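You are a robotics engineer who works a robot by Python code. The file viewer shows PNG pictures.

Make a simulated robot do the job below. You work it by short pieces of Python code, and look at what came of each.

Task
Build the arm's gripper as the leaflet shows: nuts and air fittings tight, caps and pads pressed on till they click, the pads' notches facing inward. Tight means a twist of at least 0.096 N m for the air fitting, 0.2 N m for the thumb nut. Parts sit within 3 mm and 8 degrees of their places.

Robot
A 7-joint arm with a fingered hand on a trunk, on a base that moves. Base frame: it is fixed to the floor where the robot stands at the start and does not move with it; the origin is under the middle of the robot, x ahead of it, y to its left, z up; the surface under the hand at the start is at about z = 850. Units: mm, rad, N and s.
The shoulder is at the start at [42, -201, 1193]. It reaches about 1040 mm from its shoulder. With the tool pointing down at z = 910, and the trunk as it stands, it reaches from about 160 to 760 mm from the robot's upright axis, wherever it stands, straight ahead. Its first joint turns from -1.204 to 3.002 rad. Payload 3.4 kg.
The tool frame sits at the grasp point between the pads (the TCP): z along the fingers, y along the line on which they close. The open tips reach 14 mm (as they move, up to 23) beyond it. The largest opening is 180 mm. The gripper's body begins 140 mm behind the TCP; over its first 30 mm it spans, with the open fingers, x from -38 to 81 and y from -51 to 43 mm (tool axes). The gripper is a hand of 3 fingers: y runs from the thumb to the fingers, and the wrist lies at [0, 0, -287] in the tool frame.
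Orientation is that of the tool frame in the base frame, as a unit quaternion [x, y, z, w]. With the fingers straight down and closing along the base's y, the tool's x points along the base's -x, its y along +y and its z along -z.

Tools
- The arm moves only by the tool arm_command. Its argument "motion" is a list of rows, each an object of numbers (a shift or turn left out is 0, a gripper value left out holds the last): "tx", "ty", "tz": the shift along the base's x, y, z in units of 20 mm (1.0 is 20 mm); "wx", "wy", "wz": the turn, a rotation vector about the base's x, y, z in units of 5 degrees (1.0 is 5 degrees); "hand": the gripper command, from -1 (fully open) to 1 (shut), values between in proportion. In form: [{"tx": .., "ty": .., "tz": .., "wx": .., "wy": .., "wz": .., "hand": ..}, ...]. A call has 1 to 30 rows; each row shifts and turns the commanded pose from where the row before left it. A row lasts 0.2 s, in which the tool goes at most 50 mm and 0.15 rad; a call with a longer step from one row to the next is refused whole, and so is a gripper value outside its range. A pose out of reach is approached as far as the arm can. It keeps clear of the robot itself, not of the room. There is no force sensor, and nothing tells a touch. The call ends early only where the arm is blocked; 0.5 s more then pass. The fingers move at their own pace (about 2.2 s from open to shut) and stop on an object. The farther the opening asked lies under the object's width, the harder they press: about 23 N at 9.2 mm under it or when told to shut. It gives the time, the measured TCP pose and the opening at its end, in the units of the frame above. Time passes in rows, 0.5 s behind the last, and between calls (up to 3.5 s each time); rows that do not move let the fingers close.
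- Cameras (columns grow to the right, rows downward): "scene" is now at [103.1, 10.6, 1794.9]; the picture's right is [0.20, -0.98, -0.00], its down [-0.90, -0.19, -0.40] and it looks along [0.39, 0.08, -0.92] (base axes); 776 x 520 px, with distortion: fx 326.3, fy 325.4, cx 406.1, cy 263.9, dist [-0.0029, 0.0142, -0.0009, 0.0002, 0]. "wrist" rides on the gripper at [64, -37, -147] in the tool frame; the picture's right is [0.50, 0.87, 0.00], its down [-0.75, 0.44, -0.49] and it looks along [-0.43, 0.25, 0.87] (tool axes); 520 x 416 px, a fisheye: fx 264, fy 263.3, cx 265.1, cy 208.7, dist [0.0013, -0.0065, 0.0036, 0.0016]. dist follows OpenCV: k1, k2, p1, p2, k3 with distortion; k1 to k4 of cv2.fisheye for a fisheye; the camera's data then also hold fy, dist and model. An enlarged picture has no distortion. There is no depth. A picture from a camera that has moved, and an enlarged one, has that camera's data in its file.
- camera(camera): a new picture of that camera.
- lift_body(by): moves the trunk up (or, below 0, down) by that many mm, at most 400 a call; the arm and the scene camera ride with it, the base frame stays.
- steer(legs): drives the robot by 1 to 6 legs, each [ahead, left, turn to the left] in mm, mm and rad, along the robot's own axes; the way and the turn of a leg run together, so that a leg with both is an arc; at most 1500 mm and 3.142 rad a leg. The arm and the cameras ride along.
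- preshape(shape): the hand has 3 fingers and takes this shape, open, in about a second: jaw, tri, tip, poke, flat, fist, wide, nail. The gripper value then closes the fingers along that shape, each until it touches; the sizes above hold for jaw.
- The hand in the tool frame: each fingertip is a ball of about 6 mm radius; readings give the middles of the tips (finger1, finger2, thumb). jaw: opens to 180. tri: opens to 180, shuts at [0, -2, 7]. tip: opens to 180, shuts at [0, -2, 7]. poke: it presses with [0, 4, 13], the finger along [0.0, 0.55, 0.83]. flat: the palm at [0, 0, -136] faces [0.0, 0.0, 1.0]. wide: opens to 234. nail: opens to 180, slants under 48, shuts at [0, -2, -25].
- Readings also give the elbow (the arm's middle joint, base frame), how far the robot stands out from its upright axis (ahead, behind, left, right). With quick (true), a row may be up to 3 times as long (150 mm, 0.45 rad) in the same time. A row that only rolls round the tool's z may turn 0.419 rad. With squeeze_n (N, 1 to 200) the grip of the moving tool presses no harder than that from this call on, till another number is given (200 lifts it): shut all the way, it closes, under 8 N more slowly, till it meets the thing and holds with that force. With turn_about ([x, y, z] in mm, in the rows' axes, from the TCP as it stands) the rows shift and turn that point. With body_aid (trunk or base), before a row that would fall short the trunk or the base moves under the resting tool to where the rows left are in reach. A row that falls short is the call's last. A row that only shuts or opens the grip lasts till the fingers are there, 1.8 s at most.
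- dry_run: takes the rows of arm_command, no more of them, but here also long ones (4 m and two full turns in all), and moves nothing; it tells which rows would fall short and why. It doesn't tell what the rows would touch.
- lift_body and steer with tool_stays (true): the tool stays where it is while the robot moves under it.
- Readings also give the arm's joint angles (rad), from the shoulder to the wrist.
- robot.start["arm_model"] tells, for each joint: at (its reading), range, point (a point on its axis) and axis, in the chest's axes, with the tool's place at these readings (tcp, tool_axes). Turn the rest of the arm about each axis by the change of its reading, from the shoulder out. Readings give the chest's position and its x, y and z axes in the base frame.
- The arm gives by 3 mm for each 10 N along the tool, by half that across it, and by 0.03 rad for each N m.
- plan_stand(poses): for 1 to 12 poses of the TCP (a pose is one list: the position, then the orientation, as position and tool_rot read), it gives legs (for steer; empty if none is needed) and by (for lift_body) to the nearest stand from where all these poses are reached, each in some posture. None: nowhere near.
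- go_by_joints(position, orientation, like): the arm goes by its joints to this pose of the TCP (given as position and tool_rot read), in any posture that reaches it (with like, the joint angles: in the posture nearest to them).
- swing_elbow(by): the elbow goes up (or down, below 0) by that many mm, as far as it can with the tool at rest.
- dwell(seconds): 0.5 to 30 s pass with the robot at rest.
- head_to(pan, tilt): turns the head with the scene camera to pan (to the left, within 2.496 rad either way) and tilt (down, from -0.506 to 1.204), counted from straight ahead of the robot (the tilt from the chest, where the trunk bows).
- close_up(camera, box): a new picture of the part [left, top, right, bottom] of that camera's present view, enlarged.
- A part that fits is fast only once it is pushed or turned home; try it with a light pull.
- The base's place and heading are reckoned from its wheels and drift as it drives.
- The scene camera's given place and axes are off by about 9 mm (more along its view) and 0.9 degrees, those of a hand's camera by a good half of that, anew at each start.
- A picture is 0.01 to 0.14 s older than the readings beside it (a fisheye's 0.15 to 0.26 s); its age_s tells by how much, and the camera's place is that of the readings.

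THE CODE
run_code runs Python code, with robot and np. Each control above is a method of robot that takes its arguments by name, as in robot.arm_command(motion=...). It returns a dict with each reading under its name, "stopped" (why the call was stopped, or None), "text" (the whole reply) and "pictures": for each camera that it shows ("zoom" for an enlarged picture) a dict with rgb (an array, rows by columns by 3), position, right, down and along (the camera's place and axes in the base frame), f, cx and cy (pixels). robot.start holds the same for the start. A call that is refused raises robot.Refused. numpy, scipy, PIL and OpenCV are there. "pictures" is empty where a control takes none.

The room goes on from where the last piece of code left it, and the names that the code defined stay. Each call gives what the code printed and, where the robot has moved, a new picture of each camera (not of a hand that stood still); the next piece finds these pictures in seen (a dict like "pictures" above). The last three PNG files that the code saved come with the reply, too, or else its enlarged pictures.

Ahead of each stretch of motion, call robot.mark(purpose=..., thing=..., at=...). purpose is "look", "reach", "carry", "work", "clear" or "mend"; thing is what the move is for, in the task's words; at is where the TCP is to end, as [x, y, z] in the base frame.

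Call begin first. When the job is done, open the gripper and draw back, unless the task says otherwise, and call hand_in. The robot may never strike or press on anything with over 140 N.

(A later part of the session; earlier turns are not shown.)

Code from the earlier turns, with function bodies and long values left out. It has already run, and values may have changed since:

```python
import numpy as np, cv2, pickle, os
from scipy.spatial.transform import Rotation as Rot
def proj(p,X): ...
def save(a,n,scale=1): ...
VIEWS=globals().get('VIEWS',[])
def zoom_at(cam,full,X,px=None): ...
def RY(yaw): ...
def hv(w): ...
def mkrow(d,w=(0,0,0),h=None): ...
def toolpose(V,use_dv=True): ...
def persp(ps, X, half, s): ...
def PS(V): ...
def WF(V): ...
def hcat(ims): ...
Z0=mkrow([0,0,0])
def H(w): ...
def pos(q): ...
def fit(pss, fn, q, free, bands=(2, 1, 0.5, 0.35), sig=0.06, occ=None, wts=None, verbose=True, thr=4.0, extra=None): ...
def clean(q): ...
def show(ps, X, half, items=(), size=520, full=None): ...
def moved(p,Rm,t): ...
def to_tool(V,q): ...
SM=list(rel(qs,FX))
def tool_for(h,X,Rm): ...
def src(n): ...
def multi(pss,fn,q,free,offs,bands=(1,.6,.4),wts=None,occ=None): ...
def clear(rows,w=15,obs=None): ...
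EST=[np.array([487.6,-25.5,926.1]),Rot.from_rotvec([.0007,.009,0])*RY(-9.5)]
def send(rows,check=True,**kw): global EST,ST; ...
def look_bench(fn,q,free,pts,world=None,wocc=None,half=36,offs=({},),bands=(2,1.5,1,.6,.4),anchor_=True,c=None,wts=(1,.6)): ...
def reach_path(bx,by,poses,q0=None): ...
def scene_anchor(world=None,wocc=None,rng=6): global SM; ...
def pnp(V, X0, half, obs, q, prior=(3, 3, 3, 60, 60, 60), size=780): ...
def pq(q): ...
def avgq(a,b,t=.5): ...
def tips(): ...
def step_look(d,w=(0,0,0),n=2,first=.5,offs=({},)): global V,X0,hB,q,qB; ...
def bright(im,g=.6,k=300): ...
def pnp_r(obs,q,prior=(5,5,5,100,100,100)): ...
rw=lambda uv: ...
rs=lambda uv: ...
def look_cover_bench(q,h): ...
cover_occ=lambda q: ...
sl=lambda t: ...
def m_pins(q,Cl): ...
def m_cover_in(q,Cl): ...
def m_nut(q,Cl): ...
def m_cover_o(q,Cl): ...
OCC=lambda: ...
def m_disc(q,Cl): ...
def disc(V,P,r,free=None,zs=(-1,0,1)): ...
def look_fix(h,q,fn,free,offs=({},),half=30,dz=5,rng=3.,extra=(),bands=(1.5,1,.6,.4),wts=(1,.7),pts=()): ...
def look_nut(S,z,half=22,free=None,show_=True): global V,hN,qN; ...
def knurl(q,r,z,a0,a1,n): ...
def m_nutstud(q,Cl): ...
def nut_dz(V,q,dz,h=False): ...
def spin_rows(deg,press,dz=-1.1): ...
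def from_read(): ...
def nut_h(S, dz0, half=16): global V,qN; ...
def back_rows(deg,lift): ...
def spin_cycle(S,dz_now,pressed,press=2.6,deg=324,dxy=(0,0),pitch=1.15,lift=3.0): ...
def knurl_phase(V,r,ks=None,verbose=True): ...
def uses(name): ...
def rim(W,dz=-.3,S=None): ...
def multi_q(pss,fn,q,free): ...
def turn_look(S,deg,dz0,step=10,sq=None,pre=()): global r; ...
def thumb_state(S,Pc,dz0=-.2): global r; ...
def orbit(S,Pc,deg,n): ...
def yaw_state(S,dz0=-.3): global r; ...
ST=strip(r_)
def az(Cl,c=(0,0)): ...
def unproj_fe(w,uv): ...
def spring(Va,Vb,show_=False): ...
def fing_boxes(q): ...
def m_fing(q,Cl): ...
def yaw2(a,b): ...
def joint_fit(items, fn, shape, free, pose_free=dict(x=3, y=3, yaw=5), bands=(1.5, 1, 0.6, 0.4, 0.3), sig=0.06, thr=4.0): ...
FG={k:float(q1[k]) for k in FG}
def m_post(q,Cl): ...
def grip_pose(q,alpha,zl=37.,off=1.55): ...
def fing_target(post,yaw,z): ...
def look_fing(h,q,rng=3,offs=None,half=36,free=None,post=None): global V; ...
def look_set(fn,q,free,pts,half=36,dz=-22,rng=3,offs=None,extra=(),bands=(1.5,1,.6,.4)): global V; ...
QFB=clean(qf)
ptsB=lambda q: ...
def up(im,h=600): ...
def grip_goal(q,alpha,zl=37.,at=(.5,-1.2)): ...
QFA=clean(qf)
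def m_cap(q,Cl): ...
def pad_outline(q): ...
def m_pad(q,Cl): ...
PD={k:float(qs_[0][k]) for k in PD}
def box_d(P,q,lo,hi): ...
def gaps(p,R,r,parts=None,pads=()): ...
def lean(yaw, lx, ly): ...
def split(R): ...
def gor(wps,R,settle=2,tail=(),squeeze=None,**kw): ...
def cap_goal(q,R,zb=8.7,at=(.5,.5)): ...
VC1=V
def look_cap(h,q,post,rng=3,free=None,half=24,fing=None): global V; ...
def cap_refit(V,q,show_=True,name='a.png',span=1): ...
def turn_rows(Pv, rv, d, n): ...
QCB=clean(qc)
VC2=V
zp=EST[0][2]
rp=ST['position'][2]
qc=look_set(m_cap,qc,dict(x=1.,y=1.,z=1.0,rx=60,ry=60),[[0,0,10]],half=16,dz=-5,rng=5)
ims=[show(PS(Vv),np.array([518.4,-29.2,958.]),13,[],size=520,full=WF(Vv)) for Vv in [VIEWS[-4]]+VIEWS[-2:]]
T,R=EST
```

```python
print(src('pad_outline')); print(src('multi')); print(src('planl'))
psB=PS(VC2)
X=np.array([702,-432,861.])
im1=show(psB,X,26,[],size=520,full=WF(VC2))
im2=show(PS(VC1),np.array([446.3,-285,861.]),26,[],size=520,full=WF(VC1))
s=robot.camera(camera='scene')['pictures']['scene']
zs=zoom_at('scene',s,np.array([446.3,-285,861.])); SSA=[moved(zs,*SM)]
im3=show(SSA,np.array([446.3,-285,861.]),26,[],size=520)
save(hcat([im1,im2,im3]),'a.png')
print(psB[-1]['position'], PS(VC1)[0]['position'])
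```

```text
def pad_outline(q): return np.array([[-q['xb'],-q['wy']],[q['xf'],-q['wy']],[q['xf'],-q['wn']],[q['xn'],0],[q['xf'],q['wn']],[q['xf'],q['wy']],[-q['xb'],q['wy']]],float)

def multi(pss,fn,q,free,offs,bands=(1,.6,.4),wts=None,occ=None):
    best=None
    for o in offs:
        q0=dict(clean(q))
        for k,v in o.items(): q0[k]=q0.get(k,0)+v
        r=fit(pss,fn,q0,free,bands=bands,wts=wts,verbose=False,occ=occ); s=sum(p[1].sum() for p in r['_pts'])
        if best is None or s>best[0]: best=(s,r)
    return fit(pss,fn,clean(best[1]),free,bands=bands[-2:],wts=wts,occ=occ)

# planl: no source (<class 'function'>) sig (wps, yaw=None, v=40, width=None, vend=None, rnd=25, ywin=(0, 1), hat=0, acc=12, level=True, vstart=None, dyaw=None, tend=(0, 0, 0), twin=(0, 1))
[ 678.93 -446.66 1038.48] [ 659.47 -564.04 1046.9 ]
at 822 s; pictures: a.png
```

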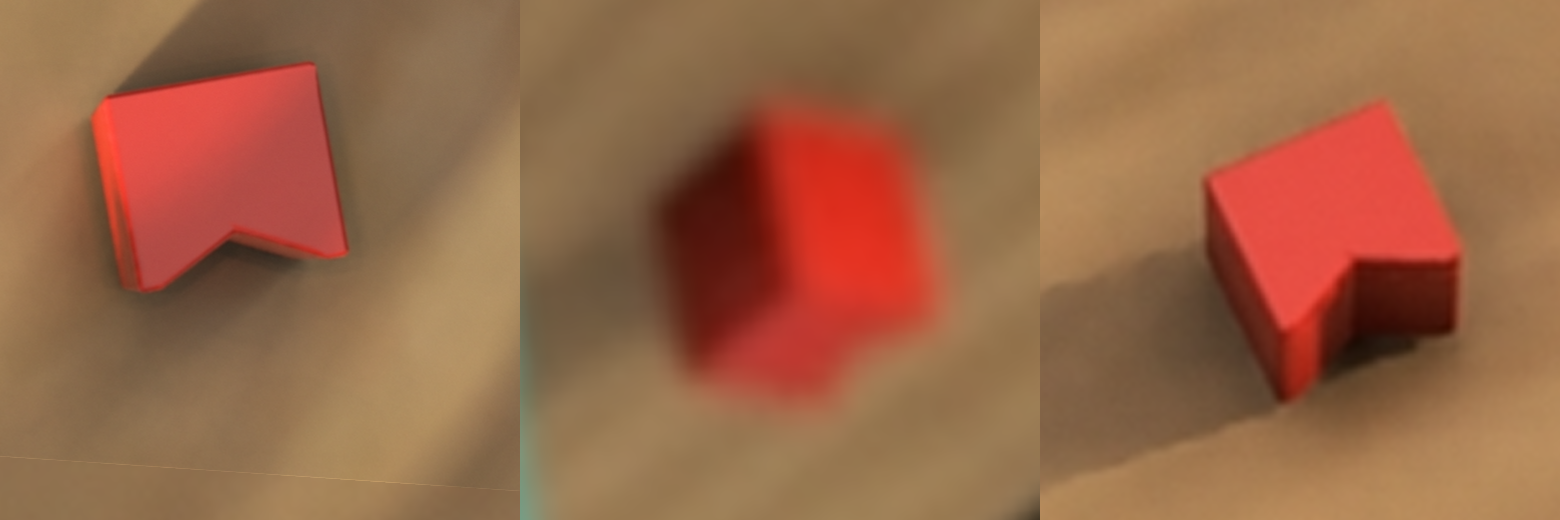

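```python
qb0={**PD,'x':702.,'y':-432.,'z':850.7,'yaw':-90.,'rx':0,'ry':0}
offs=[dict(x=a,y=b,yaw=c) for a in (-4,-2,0,2,4) for b in (-4,-2,0,2,4) for c in range(-180,180,15)]
import time; t0=time.time()
# coarse: corner picks on the top face
def top_pt(im_uv,ps,X,half,size,z):
    s=size/2/half; pp=sorted(ps,key=lambda p:-np.linalg.norm(proj(p,X)-np.array(p['rgb'].shape[1::-1])/2))[-12:]
    im,e1,e2=persp(pp,X,half,s); C=ps[0]['position']
    P=X+e1*((im_uv[0]+.5)/s-half)+e2*((im_uv[1]+.5)/s-half); d=P-C; return C+d*(z-C[2])/d[2]
X=np.array([702,-432,861.])
cs=[top_pt(uv,psB,X,26,520,871.7) for uv in ((108,98),(315,63),(348,253),(141,291),(234,230))]
print(np.round(cs,1))
back=(cs[0]+cs[1])/2; fr=(cs[2]+cs[3])/2; u=(fr-back)/np.linalg.norm(fr-back); o=back+u*7.5
qb0.update(x=o[0],y=o[1],yaw=np.degrees(np.arctan2(u[1],u[0]))); print(pq(qb0))
QPB=clean(multi([psB],m_pad,qb0,dict(x=2,y=2,yaw=5),[{}],bands=(1.5,1,.6,.4)))
qa0={**PD,'x':446.3,'y':-285.,'z':850.7,'yaw':175.6,'rx':0,'ry':0}
QPA=clean(multi([SSA],m_pad,qa0,dict(x=3,y=3,yaw=5),[dict(x=a,y=b) for a in (-3,0,3) for b in (-3,0,3)],bands=(2,1.5,1,.6,.4)))
save(hcat([show(psB,X,22,[(m_pad,QPB)],size=780),show(SSA,pos(QPA)+[0,0,10],22,[(m_pad,QPA)],size=780)]),'a.png')
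print(pq(QPB),pq(QPA))
```

```text
[[ 680.5 -428.1  871.7]
 [ 695.  -414.4  871.7]
 [ 707.4 -427.8  871.7]
 [ 692.8 -441.4  871.7]
 [ 697.1 -431.9  871.7]]
{'x': 692.84, 'y': -426.74, 'z': 850.7, 'yaw': -47.15, 'rx': 0.0, 'ry': 0.0}
x=692.80(0.05) y=-426.81(0.05) yaw=-46.55(0.36) | inl ['49/132 0.07']
x=446.81(0.05) y=-288.11(0.05) yaw=175.54(0.35) | inl ['55/132 0.08']
{'x': 692.8, 'y': -426.81, 'z': 850.7, 'yaw': -46.55, 'rx': 0.0, 'ry': 0.0} {'x': 446.81, 'y': -288.11, 'z': 850.7, 'yaw': 175.54, 'rx': 0.0, 'ry': 0.0}
at 822 s; pictures: a.png
```

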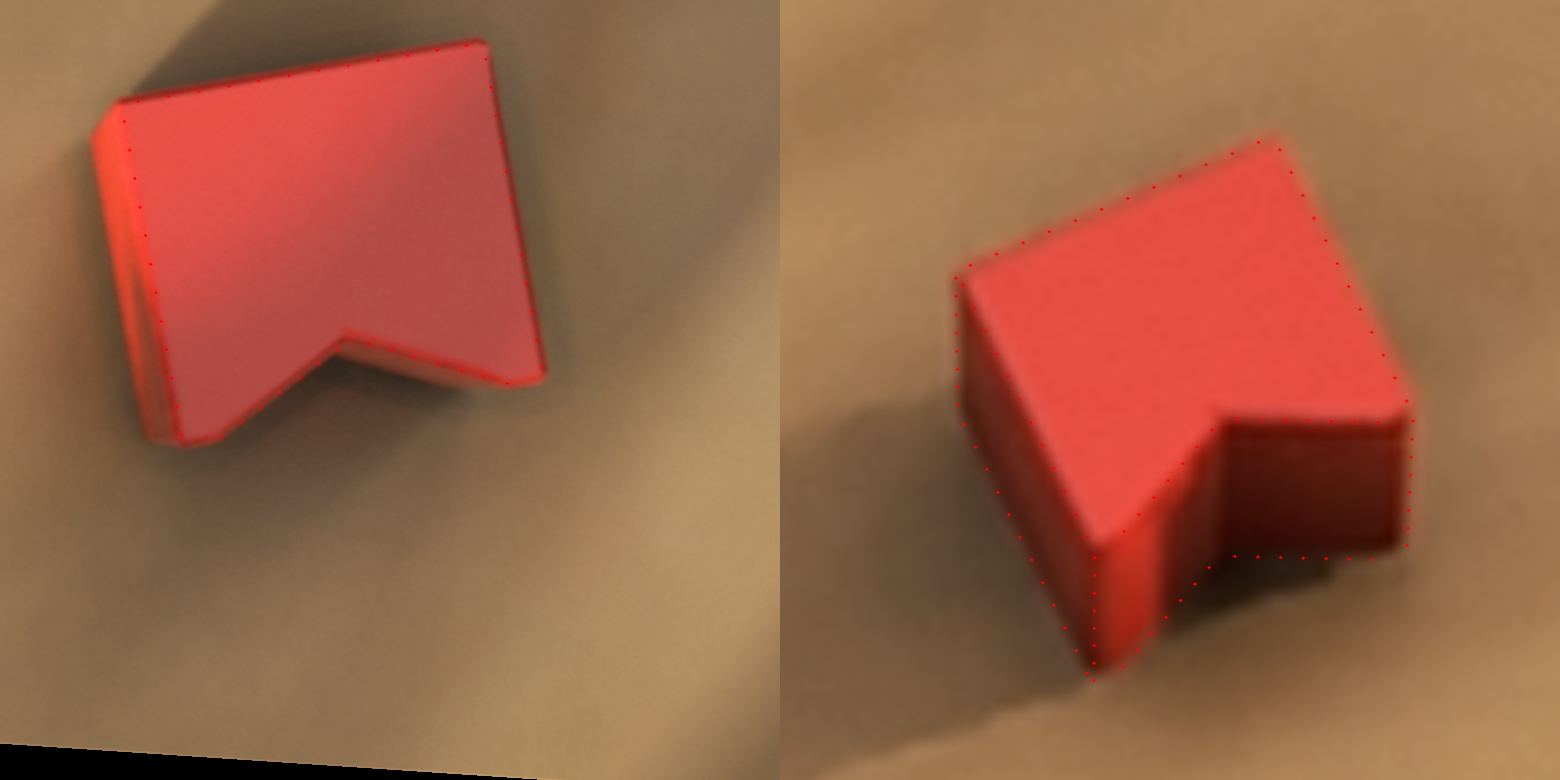

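```python
robot.mark(purpose='clear',thing='cap',at=[513,-31,992])
send([mkrow([0,0,-1.6],h=hv(22.5)),Z0,Z0],squeeze_n=8)
EST[0][2]=973.8
qc={**qc,'x':518.0,'y':-29.1,'z':956.8,'rx':0,'ry':0}
qc=look_set(m_cap,qc,dict(x=1.,y=1.,z=1.0,rx=60,ry=60),[[0,0,10]],half=22,dz=-5)
print(ST['fingertips'])
```

```text
t 823.0 pos [518.0, -37.8, 974.1] yaw -91.5 lean(mrad) 34 36 w 21.4 q [1.993, 0.417, -1.73, 2.033, 1.808, -1.384, 1.6] stopped None
   read-est [-0.42 -7.79  1.98] rot [ 0.99 -0.09 -1.1 ]
prealign [ 0.9 -0.5  1.4] 2.51
 inl ['152/173 0.07', '142/224 0.10'] x [ 0.09 -0.2  -0.42  0.36 -0.9  -0.13] sd [0.18 0.2  0.15 0.76 0.76 0.54] scene [-0.07  0.03  0.01 -0.   -0.09 -0.04]
tool [519.54 -30.66 974.79] yaw -91.50 tilt [ 38.83 -35.42] vs est [ 1.12 -0.65  0.99]
x=519.58(0.13) y=-28.96(0.12) z=957.62(0.23) rx=3.27(11.32) ry=15.31(11.65) | inl ['52/72 0.07', '15/72 0.08']
in tool [ 1.01 -0.6  17.22]
[[14.0, 8.3, 6.9], [-11.3, 6.5, 6.7], [-0.7, -14.4, 6.8]]
at 823 s; pictures: scene, wrist, a.png
```

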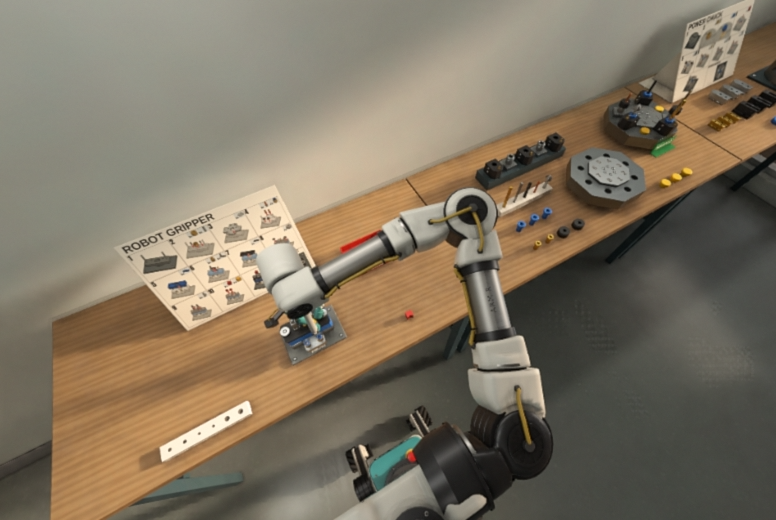

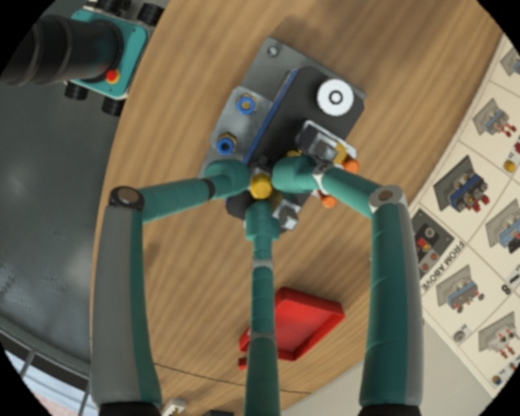

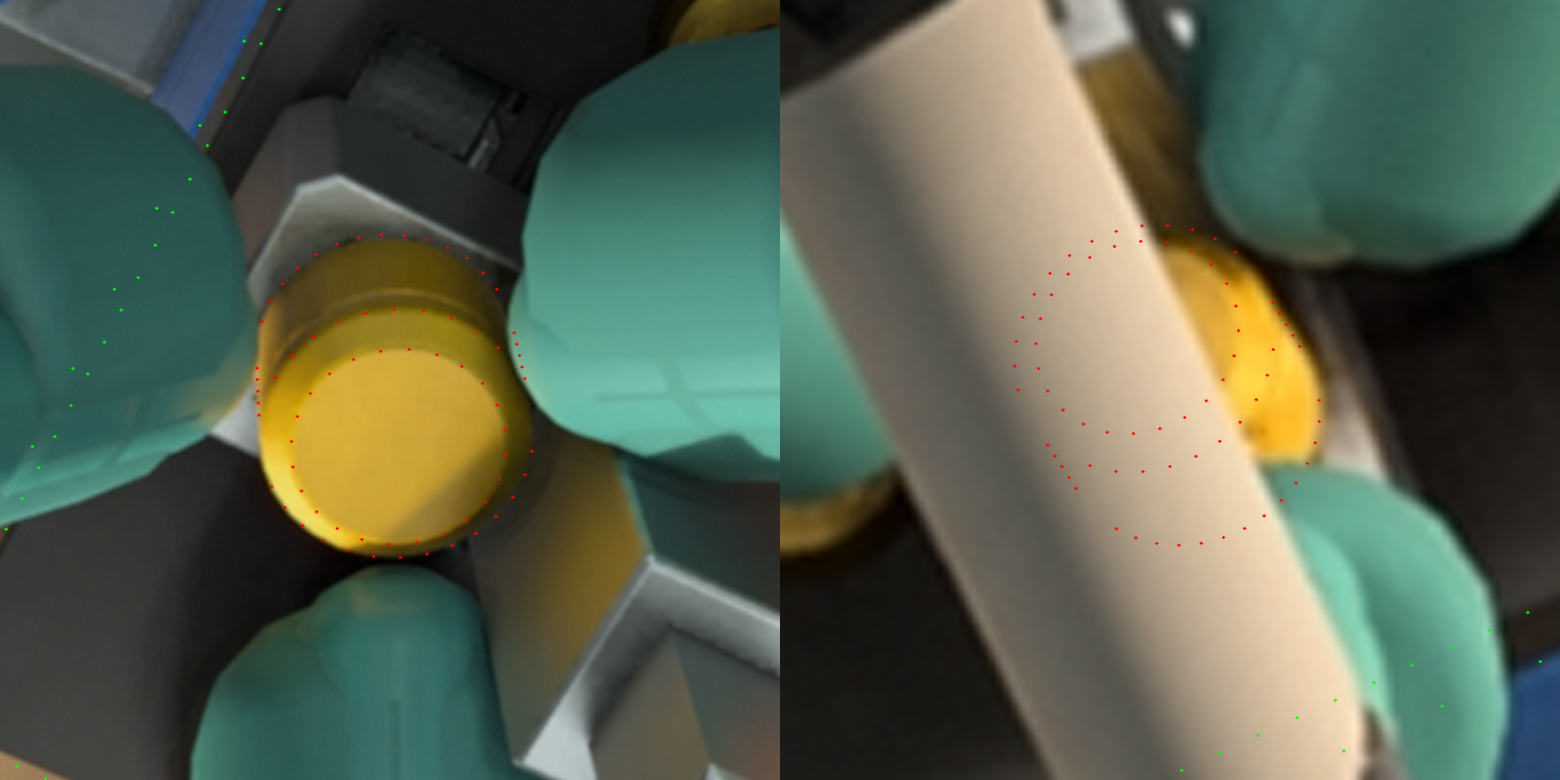

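```python
send([mkrow([-1.0,0,3]),mkrow([-1.6,0,5]),mkrow([-3.5,0,9],h=hv(26)),mkrow([-4,-1.5,13]),mkrow([-4,-3,14],h=hv(36)),Z0,Z0])
print(EST[0])
qc={**qc,'x':518.0,'y':-29.1,'z':956.8,'rx':0,'ry':0}
V,qc,_=look_fix(None,qc,m_cap,dict(x=1.,y=1.,z=1.0,rx=60,ry=60),offs=[dict(x=a,y=b) for a in (-1,0,1) for b in (-1,0,1)],half=42,dz=-15,rng=5,pts=[pos(QFA)+[0,0,50],pos(QFB)+[0,0,50],pos(QFB)+[0,0,20],pos(QCB)+[0,0,8]],extra=[(m_fing,QFA),(m_fing,QFB),(m_cap,QCB)])
```

```text
t 824.8 pos [506.2, -43.1, 1017.6] yaw -91.5 lean(mrad) 34 39 w 34.7 q [2.059, 0.435, -1.677, 2.047, 1.899, -1.431, 1.6] stopped None
   read-est [ 0.76 -7.94 -1.19] rot [ 0.35  0.96 -0.71]
[ 505.44  -35.16 1018.79]
prealign [0.45 0.45 0.  ] 3.11
prealign [ 0.2  -0.15 -0.7 ] 2.27
 inl ['143/187 0.08', '140/228 0.09'] x [-0.46  0.2   0.73 -0.56 -0.39 -1.01] sd [0.28 0.22 0.15 0.76 1.24 0.66] scene [-0.06  0.02 -0.06 -0.03 -0.05 -0.02]
tool [ 505.63  -34.78 1018.87] yaw -91.51 tilt [ 37.58 -36.  ] vs est [0.18 0.37 0.08]
x=518.28(0.11) y=-29.52(0.12) z=957.04(0.31) rx=-11.38(8.80) ry=-5.70(9.73) | inl ['70/72 0.08', '6/72 0.07']
in tool [ 3.2  10.34 62.4 ]
at 825 s; pictures: scene, wrist, a.png
```

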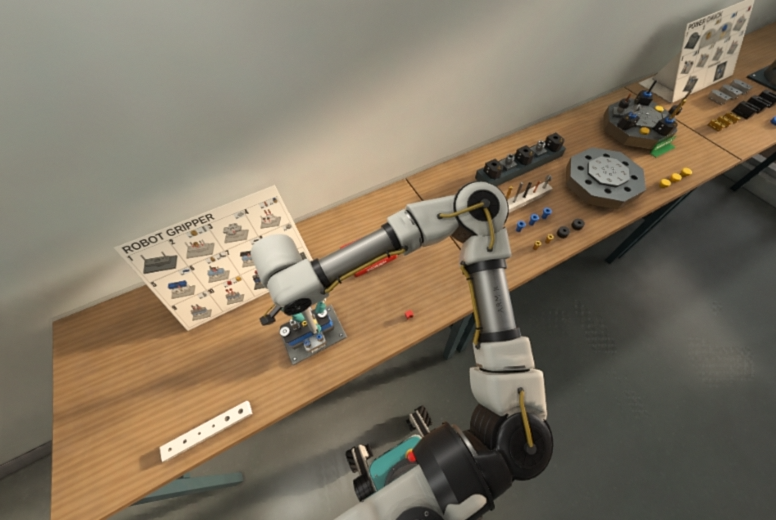

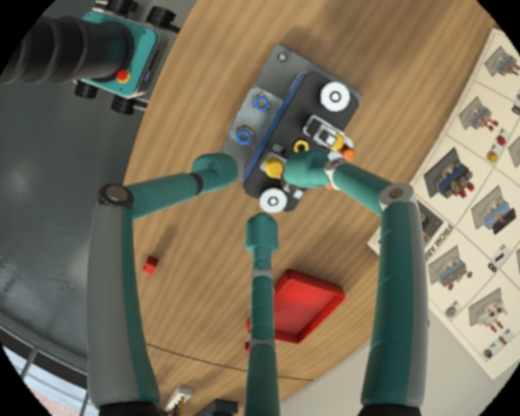

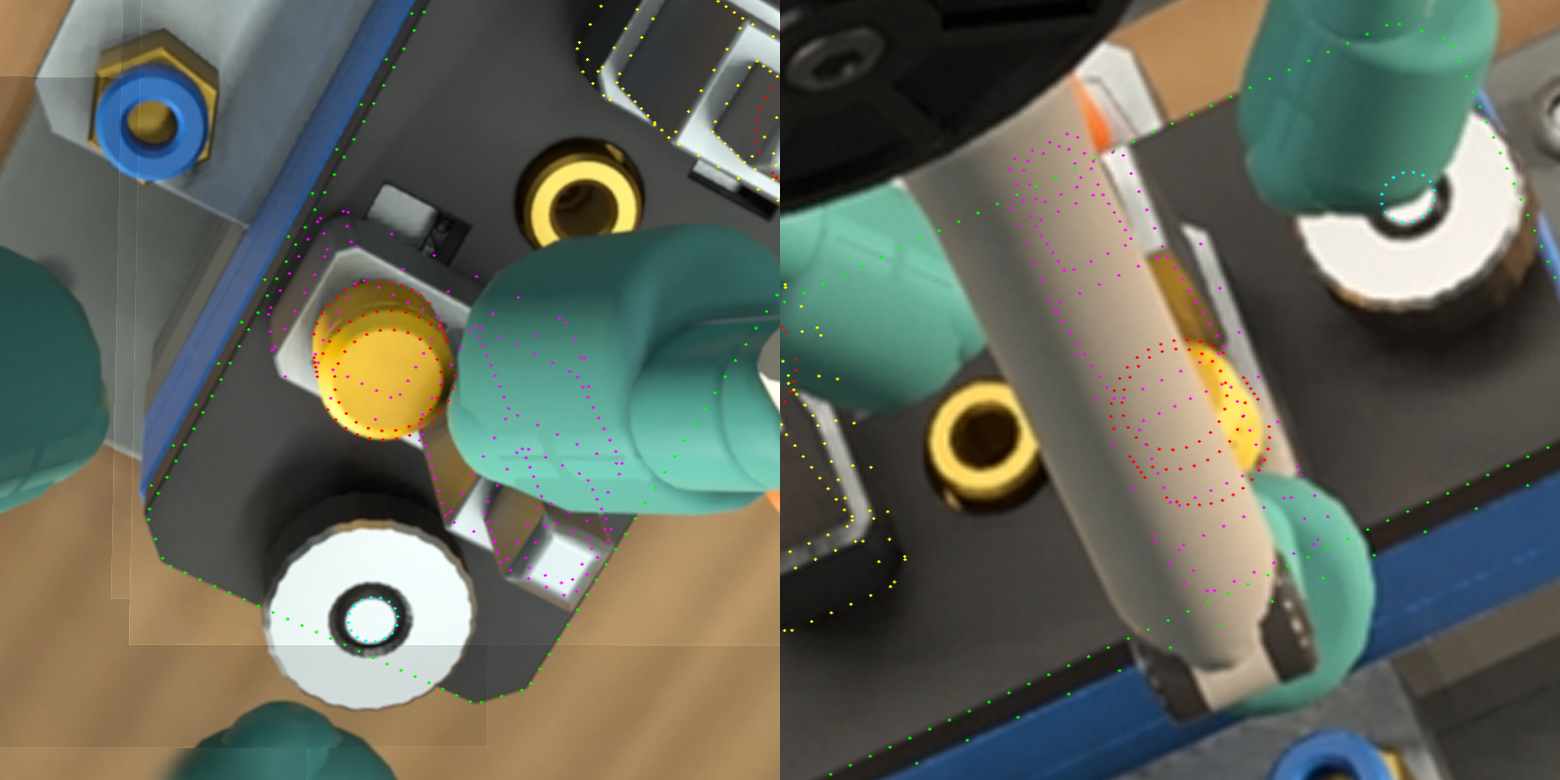

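```python
QCA=dict(qc)
g,y=grip_goal(QPA,0,zl=20.,at=(.5,-4.2)); print(g,y)
robot.mark(purpose='reach',thing='pad',at=[float(a) for a in g])
hov=g+[0,0,24]
rows=gor([[488,-95,1020],[455,-245,965],[hov[0],hov[1],hov[2]+22],hov],RY(y),v=42,acc=12,vend=8,rnd=30,ywin=(0,.7),twin=(0,.7),width=38)
print(len(rows)); print(clear(rows,38))
send(rows)
V,QPA=look_bench(m_pad,QPA,dict(x=3,y=3,z=.3,yaw=4),[pos(QPA)+[0,0,10]],anchor_=False,wts=(1,.01),half=30,c=pos(QPA)+[0,0,10],offs=[dict(x=a,y=b) for a in (-3,0,3) for b in (-3,0,3)])
```

```text
[ 450.95 -288.94  870.7 ] -94.46240011521206
13
{'studL': 71, 'nutR': 47, 'pinA': 40, 'pinB': 52, 'sensL': 85, 'sensR': 81, 'fitA': 75, 'fitB': 83, 'cov1': 61, 'cov2': 62, 'cov3': 67, 'bench': 29, 'fbUp': 32, 'fbPeg': 26, 'padA': 3, 'faUp': 22, 'faPeg': 12, 'padB': 229, 'tray': 108}
t 827.6 pos [450.3, -297.5, 892.6] yaw -94.3 lean(mrad) -1 4 w 36.8 q [1.923, 1.112, -1.888, 2.421, 1.599, -1.433, 1.36] stopped None
   read-est [-0.65 -8.56 -2.1 ] rot [4.3  1.25 2.9 ]
tool [ 450.95 -288.94  894.7 ] yaw -94.32 tilt [4.57 2.97] vs est [0. 0. 0.]
x=447.45(0.06) y=-287.18(0.11) z=850.63(0.28) yaw=175.67(0.25) | inl ['68/132 0.08', '10/132 0.15']
in tool [ 1.29 -3.48 44.09]
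at 828 s; pictures: scene, wrist, a.png
```

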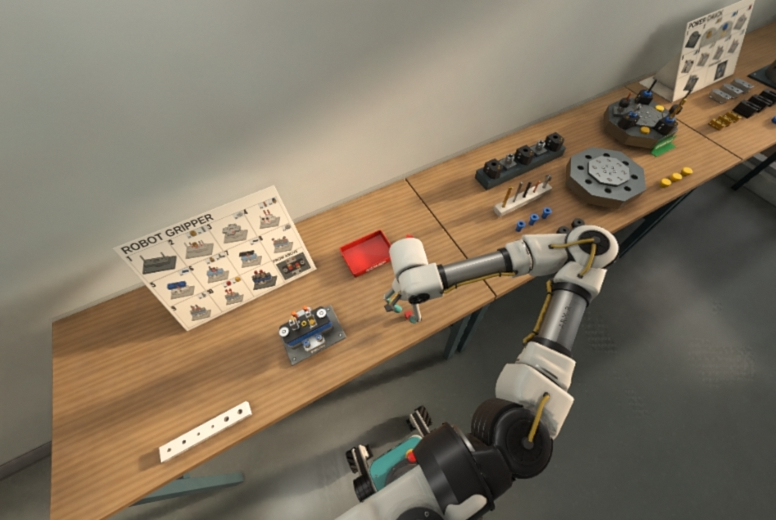

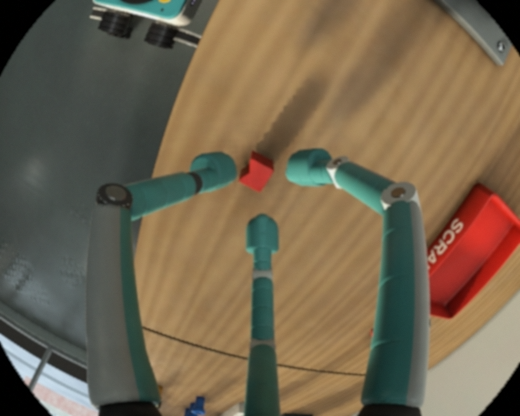

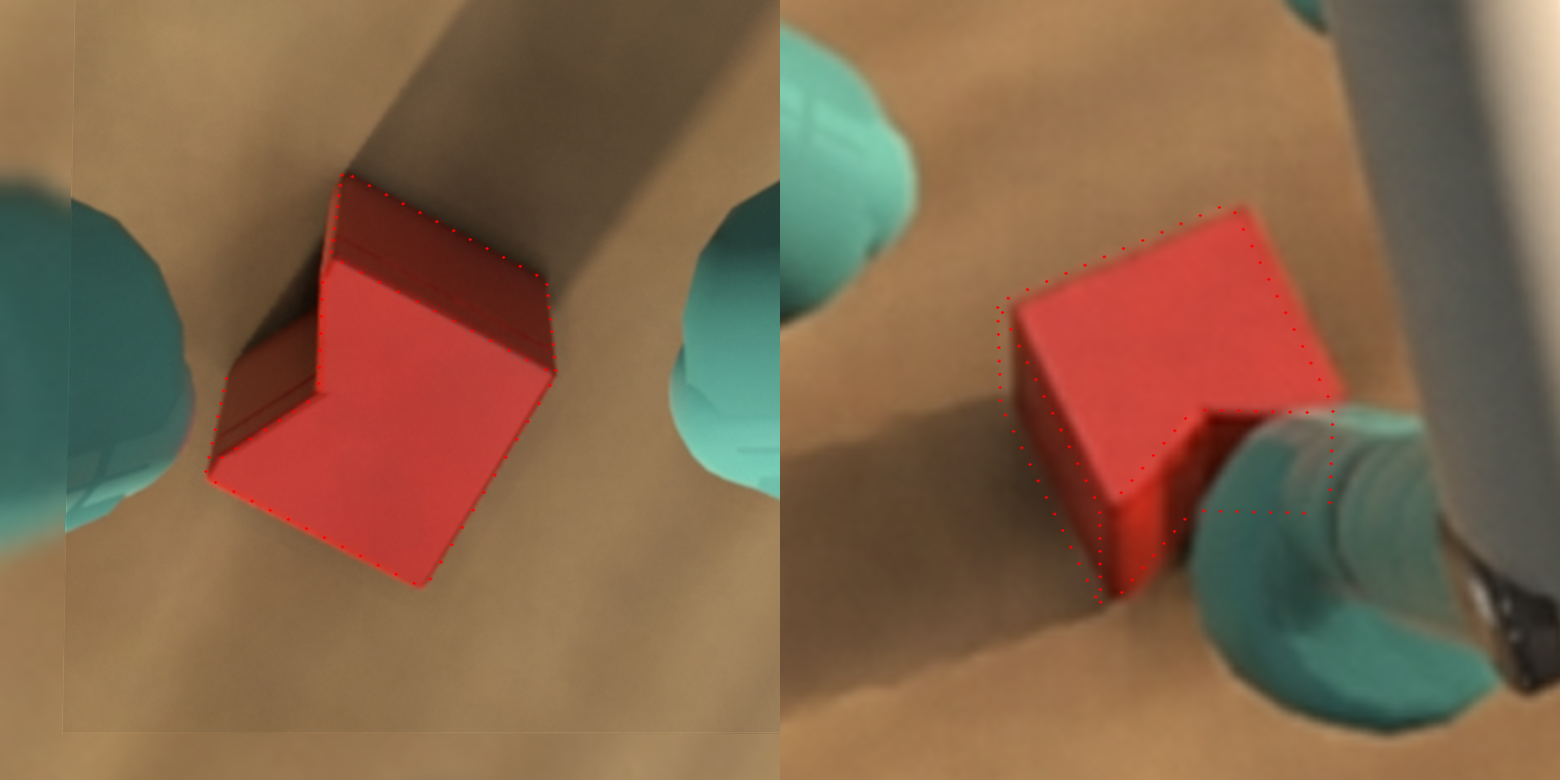

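```python
g,y=grip_goal(QPA,0,zl=20.3,at=(.5,-4.2)); d=g-EST[0]; rv=(RY(y)*EST[1].inv()).as_rotvec(); print(d,rv)
send([mkrow([d[0]*.6,d[1]*.6,d[2]*.4],rv*.6),mkrow([d[0]*.4,d[1]*.4,d[2]*.38],rv*.4),mkrow([0,0,d[2]*.22]),Z0,Z0])
V,QPA=look_bench(m_pad,QPA,dict(x=2,y=2,z=2,yaw=3),[pos(QPA)+[0,0,10]],anchor_=False,wts=(1,.01),half=30,c=pos(QPA)+[0,0,10],offs=[dict(x=a,y=b) for a in (-1.5,0,1.5) for b in (-1.5,0,1.5)])
print(ST['fingertips'])
```

```text
[  0.64   0.94 -23.77] [-0. -0. -0.]
t 828.6 pos [450.5, -294.9, 871.7] yaw -94.3 lean(mrad) 3 -0 w 36.8 q [1.89, 1.098, -1.937, 2.419, 1.525, -1.393, 1.377] stopped None
   read-est [-1.1  -6.9   0.77] rot [-0.11 -2.83  0.63]
tool [ 451.6  -288.    870.93] yaw -94.31 tilt [-0.43 -3.05] vs est [0. 0. 0.]
x=446.69(0.11) y=-286.91(0.20) z=852.39(0.45) yaw=175.49(0.33) | inl ['70/132 0.06', '8/132 0.12']
in tool [ 0.72 -5.03 18.53]
[[22.2, 13.2, 6.4], [-22.0, 12.9, 8.0], [0.2, -25.1, 6.9]]
at 829 s; pictures: scene, wrist, a.png
```

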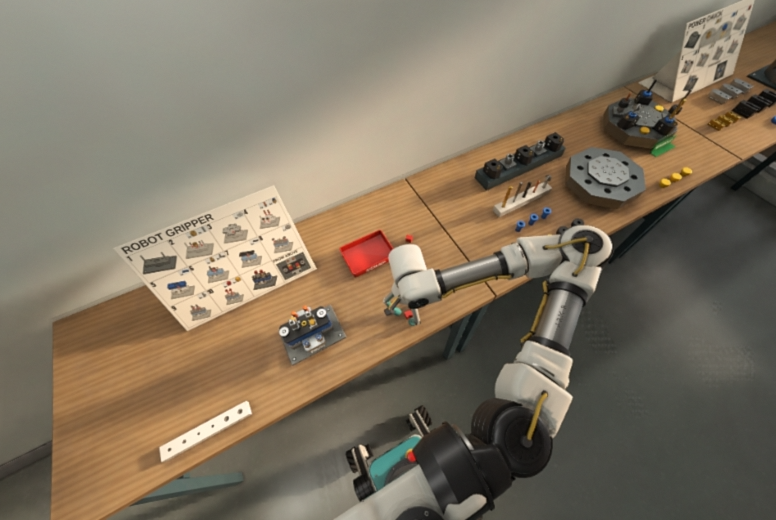

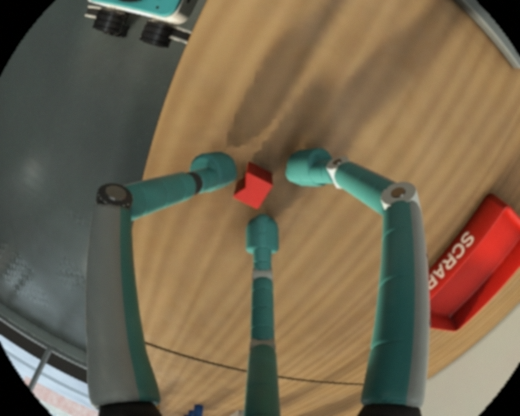

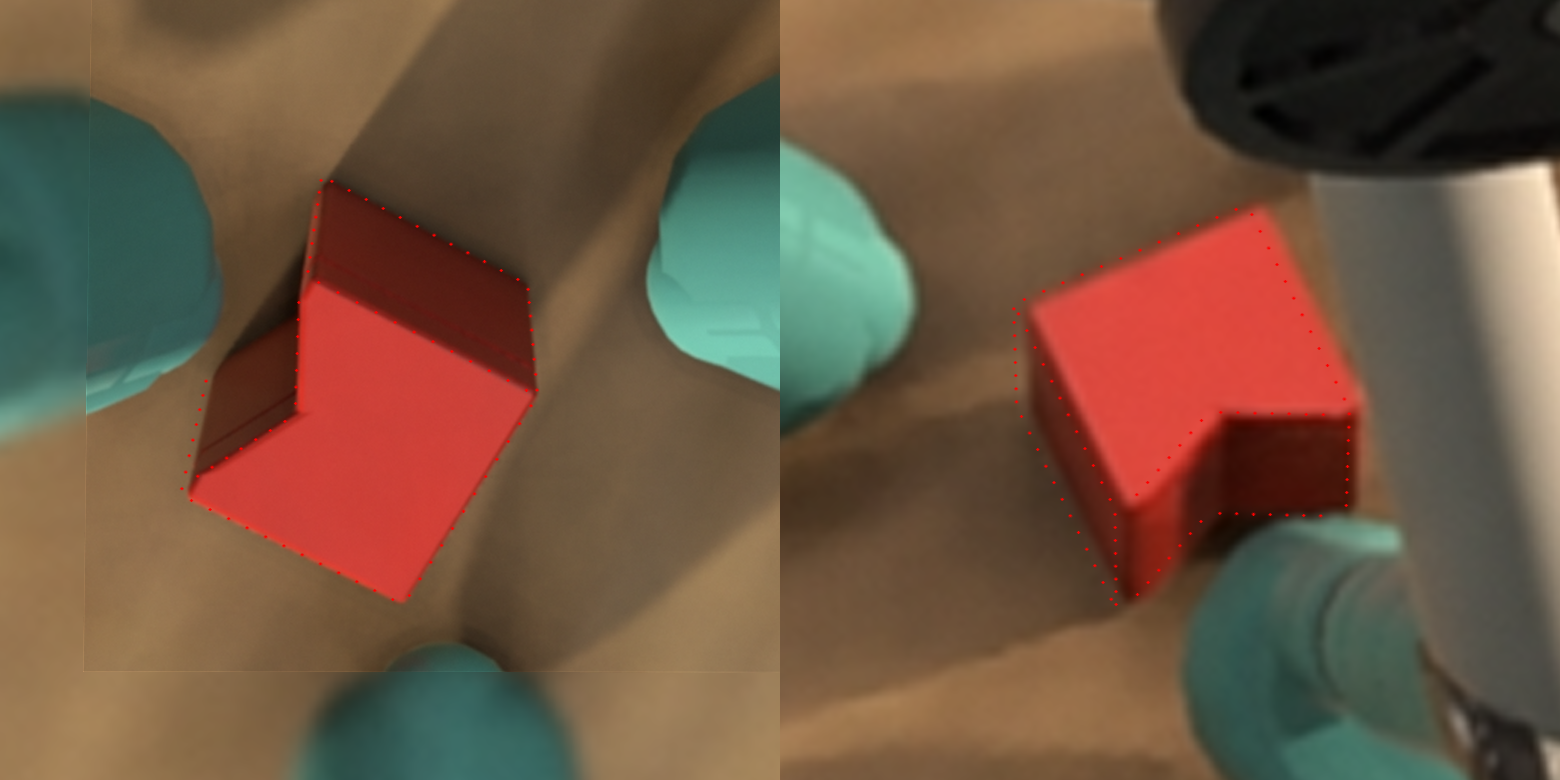

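```python
VPA=[VIEWS[-2],VIEWS[-1]]
send([mkrow([0,0,-.3],h=hv(26)),Z0,H(0),Z0,Z0],squeeze_n=8)
print(ST['fingertips'])
V,qp=look_bench(m_pad,QPA,dict(x=2,y=2,z=2,yaw=3,rx=50,ry=50),[pos(QPA)+[0,0,10]],anchor_=False,wts=(1,.01),half=30,c=pos(QPA)+[0,0,10],offs=[dict(x=a,y=b) for a in (-1.5,0,1.5) for b in (-1.5,0,1.5)])
```

```text
t 830.4 pos [450.5, -294.9, 871.7] yaw -94.3 lean(mrad) 3 3 w 20.5 q [1.888, 1.1, -1.936, 2.419, 1.525, -1.393, 1.377] stopped None
   read-est [-1.1  -6.9   1.07] rot [3.15 0.11 0.22]
[[11.2, 8.3, 7.1], [-11.6, 8.2, 6.8], [-0.3, -14.7, 6.1]]
tool [ 451.6  -288.    870.63] yaw -94.30 tilt [ 0.02 -3.71] vs est [0. 0. 0.]
x=447.23(0.23) y=-286.70(0.20) z=853.48(0.49) yaw=177.44(0.38) rx=-7.95(4.34) ry=36.00(10.12) | inl ['67/132 0.05', '7/132 0.09']
in tool [ 0.96 -4.51 17.13]
at 830 s; pictures: scene, wrist, a.png
```

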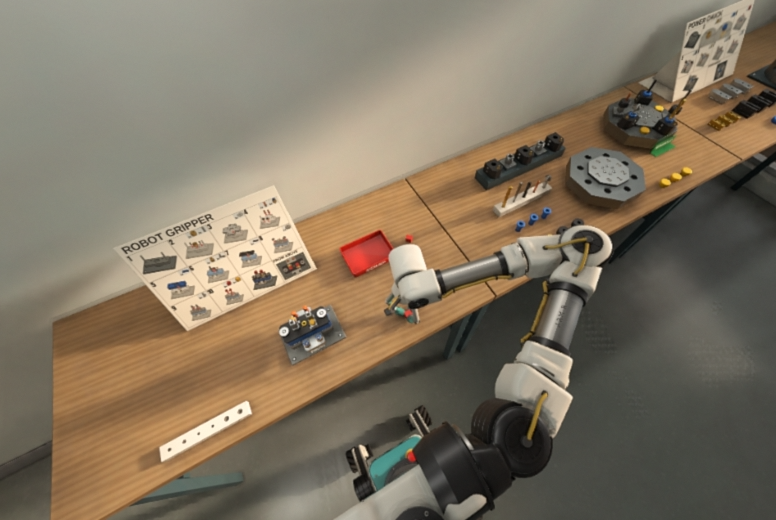

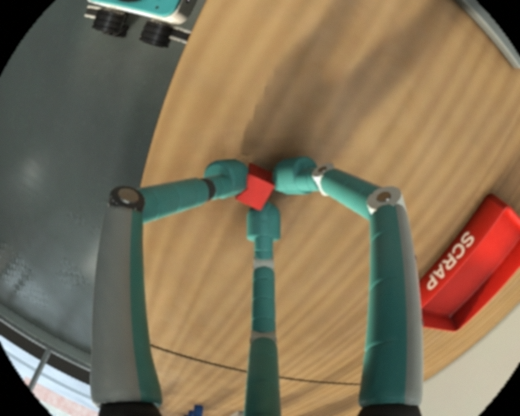

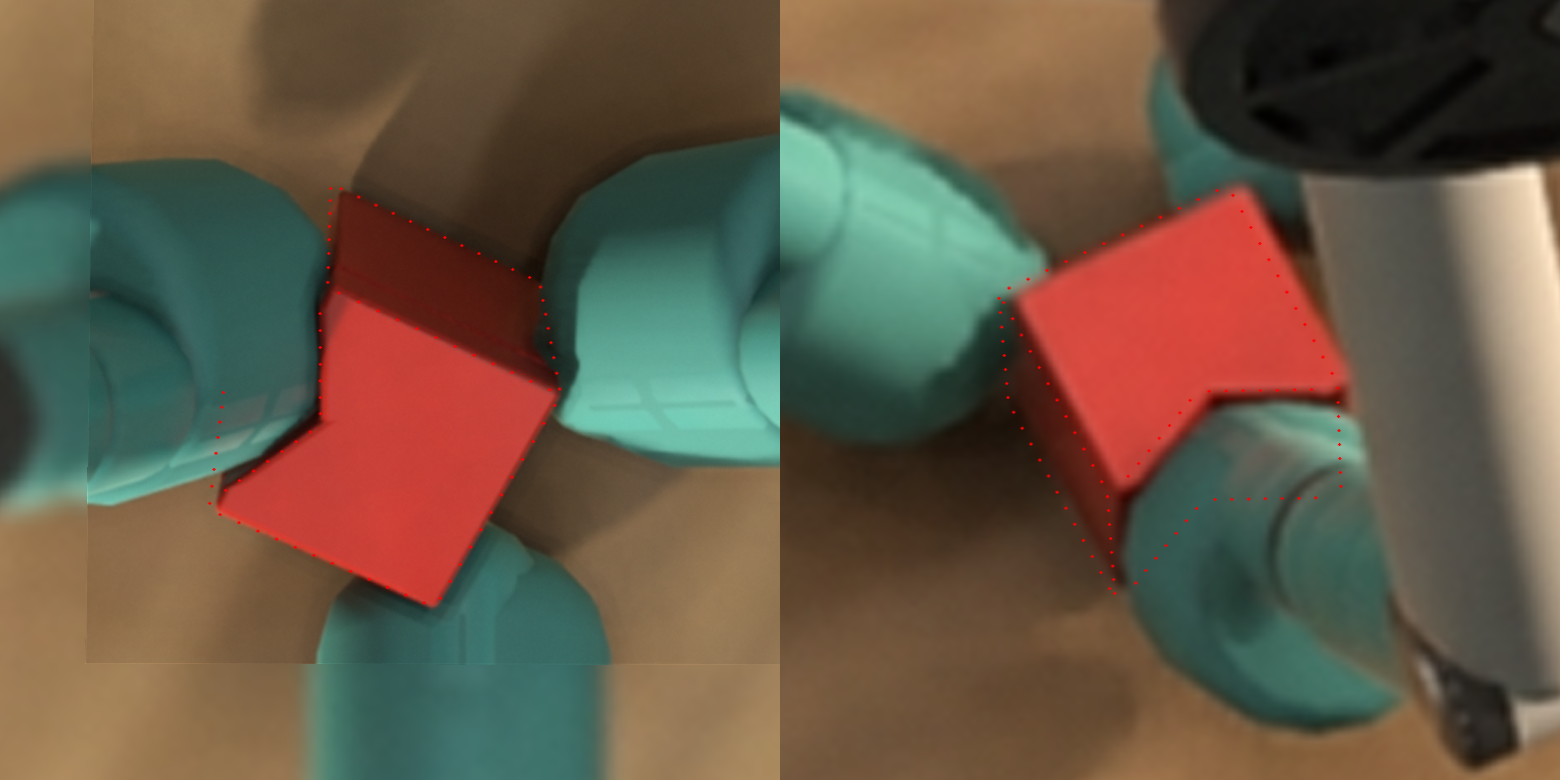

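```python
VG=V
fr=dict(x=2,y=2,yaw=3,xf=1,wy=1,wn=1,xn=1)
r=fit([psB],m_pad,dict(QPB),fr,bands=(1,.6,.4,.3)); qB_=clean(r)
for Vv,zz in ((VPA[0],(850.7,851.7)),(VPA[1],(850.2,850.7,851.7))):
    for z in zz:
        T,R=toolpose(Vv); C=PS(Vv)[0]['position']; q0=dict(QPA) if Vv is VPA[1] else {**QPA,'x':447.45,'y':-287.18,'z':850.63}
        p0=pos(q0); p=C+(p0-C)*(z-C[2])/(p0[2]-C[2]); q0.update(x=p[0],y=p[1],z=z)
        print(z,end=' '); r=fit([PS(Vv)],m_pad,q0,{**fr,'h':1},bands=(1,.6,.4,.3))
ims=[show(psB,pos(QPB)+[0,0,15],15,[],size=780),show(PS(VPA[1]),pos(QPA)+[0,0,10],17,[],size=780)]
ims=[np.clip((im.astype(float)/255)**.6*255,0,255).astype(np.uint8) for im in ims]
save(hcat(ims),'a.png')
```

```text
x=692.81(0.05) y=-426.78(0.06) yaw=-46.86(0.31) xf=11.13(0.48) wy=9.72(0.04) wn=8.53(0.89) xn=6.72(0.18) | inl ['50/132 0.05']
850.7 x=447.32(0.08) y=-287.12(0.11) yaw=175.79(0.23) xf=10.84(0.09) wy=9.89(0.05) wn=8.17(0.29) xn=6.88(0.15) h=21.48(0.30) | inl ['86/132 0.05']
851.7 x=447.14(0.08) y=-286.77(0.11) yaw=175.79(0.23) xf=10.75(0.09) wy=9.84(0.05) wn=8.14(0.29) xn=6.81(0.15) h=21.39(0.30) | inl ['86/132 0.05']
850.2 x=447.08(0.07) y=-287.75(0.09) yaw=175.63(0.25) xf=10.73(0.10) wy=9.89(0.05) wn=8.05(0.30) xn=6.86(0.14) h=21.38(0.21) | inl ['85/132 0.05']
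850.7 x=446.98(0.07) y=-287.55(0.09) yaw=175.64(0.25) xf=10.68(0.10) wy=9.86(0.05) wn=8.04(0.30) xn=6.82(0.14) h=21.32(0.21) | inl ['85/132 0.05']
851.7 x=446.78(0.07) y=-287.14(0.09) yaw=175.65(0.25) xf=10.58(0.10) wy=9.80(0.05) wn=8.00(0.30) xn=6.74(0.15) h=21.20(0.21) | inl ['85/132 0.05']
at 830 s; pictures: a.png
```

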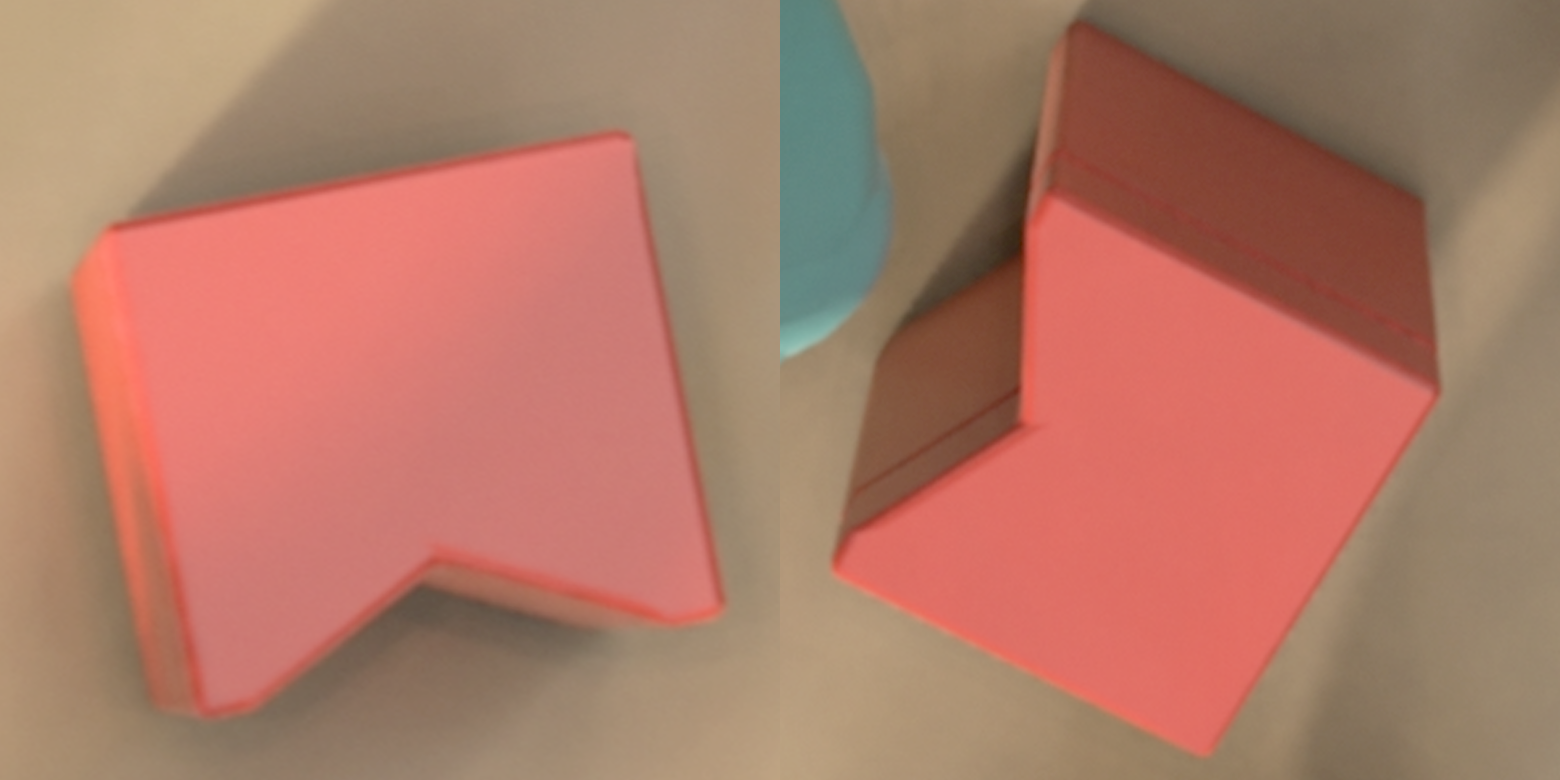

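```python
PD=dict(xb=7.4,xf=10.85,wy=9.88,wn=8.1,xn=6.96,h=21.4)
QPB.update(PD)
PF=dict(x=2,y=2,z=1.5,yaw=4,rx=80,ry=80)
q0={**qp,**PD,'x':447.6,'y':-287.5,'z':851.0}
qp=clean(multi([PS(VG)],m_pad,q0,PF,[dict(x=a,y=b) for a in (-1,0,1) for b in (-1,0,1)],bands=(1.5,1,.6,.4,.3)))
hP=to_tool(VG,qp); print(hP[0])
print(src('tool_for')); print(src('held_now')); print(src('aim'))
```

```text
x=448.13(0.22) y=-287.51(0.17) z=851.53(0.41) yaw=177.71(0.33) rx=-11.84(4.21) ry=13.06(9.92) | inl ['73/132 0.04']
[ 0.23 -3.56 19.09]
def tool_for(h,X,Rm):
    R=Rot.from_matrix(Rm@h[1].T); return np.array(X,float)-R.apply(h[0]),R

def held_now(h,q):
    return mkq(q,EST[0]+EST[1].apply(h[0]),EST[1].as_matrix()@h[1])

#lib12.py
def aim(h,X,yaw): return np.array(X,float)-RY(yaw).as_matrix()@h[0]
at 830 s; pictures: none, as the robot has not moved
```

```python
RmL=Rot.from_euler('z',QFB['yaw']-90,degrees=True).as_matrix()
pegB=pos(QFB)+[0,0,FG['ph']]; print(pegB)
g,Rg=tool_for(hP,pegB+[0,0,9],RmL); print(g,split(Rg))
robot.mark(purpose='carry',thing='pad',at=[float(g[0]),float(g[1]),1004.])
T=EST[0]
rows=[mkrow([0,0,4]),mkrow([0,0,9])]
EST0=[EST[0].copy(),EST[1]]; EST[0]=EST[0]+[0,0,13]
rows+=gor([[T[0]+2,T[1]+4,950],[495,-130,1052],[g[0]-3,g[1]-12,1046],g],Rg,v=42,acc=11,vstart=10,vend=5,rnd=35,ywin=(.08,.85),twin=(.1,.85),settle=3)
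EST=EST0
print(len(rows)); print(clear(rows,20))
send(rows)
V,qp,hP=look_fix(hP,qp,m_pad,PF,offs=[dict(x=a,y=b) for a in (-1,0,1) for b in (-1,0,1)],half=30,dz=0,rng=6,bands=(1.5,1,.6,.4,.3),pts=[pegB,pos(QFB)+[0,0,20],pos(QFB)+[0,0,40],pos(QFA)+[0,0,45]],extra=[(m_fing,QFB)])
print('pad bottom - peg top',pos(qp)-pegB)
```

```text
[533.6   16.1  999.23]
[ 534.22   19.34 1027.37] (np.float64(-2.617101980659966), array([0.02, 0.01, 0.  ]))
22
{'studL': 56, 'nutR': 73, 'pinA': 54, 'pinB': 43, 'sensL': 73, 'sensR': 81, 'fitA': 94, 'fitB': 88, 'cov1': 72, 'cov2': 69, 'cov3': 69, 'bench': 9, 'fbUp': 28, 'fbPeg': 14, 'padA': -9, 'faUp': 34, 'faPeg': 26, 'padB': 229, 'tray': 108}
t 834.9 pos [532.8, 13.1, 1028.7] yaw -2.7 lean(mrad) -8 18 w 20.1 q [1.967, 0.264, -1.578, 1.805, 1.892, -1.557, 0.012] stopped None
   read-est [-1.42 -6.24  1.33] rot [ 1.74 -4.75 -2.36]
prealign [-0.3   1.45  0.7 ] 2.87
prealign [-0.15  0.2   0.7 ] 2.17
 inl ['114/156 0.06', '157/240 0.10'] x [-0.29 -0.38  0.44  0.03 -0.33 -0.86] sd [0.24 0.31 0.18 1.01 0.97 0.68] scene [-0.   -0.09  0.02  0.04 -0.02 -0.02]
tool [ 533.56   20.55 1029.23] yaw -2.70 tilt [17.06  4.8 ] vs est [-0.66  1.22  1.86]
x=532.90(0.17) y=16.21(0.20) z=1010.13(0.41) yaw=-91.29(0.37) rx=17.07(9.83) ry=-1.07(4.06) | inl ['63/132 0.05', '46/132 0.12']
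in tool [ 0.35 -4.69 19.02]
pad bottom - peg top [-0.7   0.11 10.9 ]
at 835 s; pictures: scene, wrist, a.png
```

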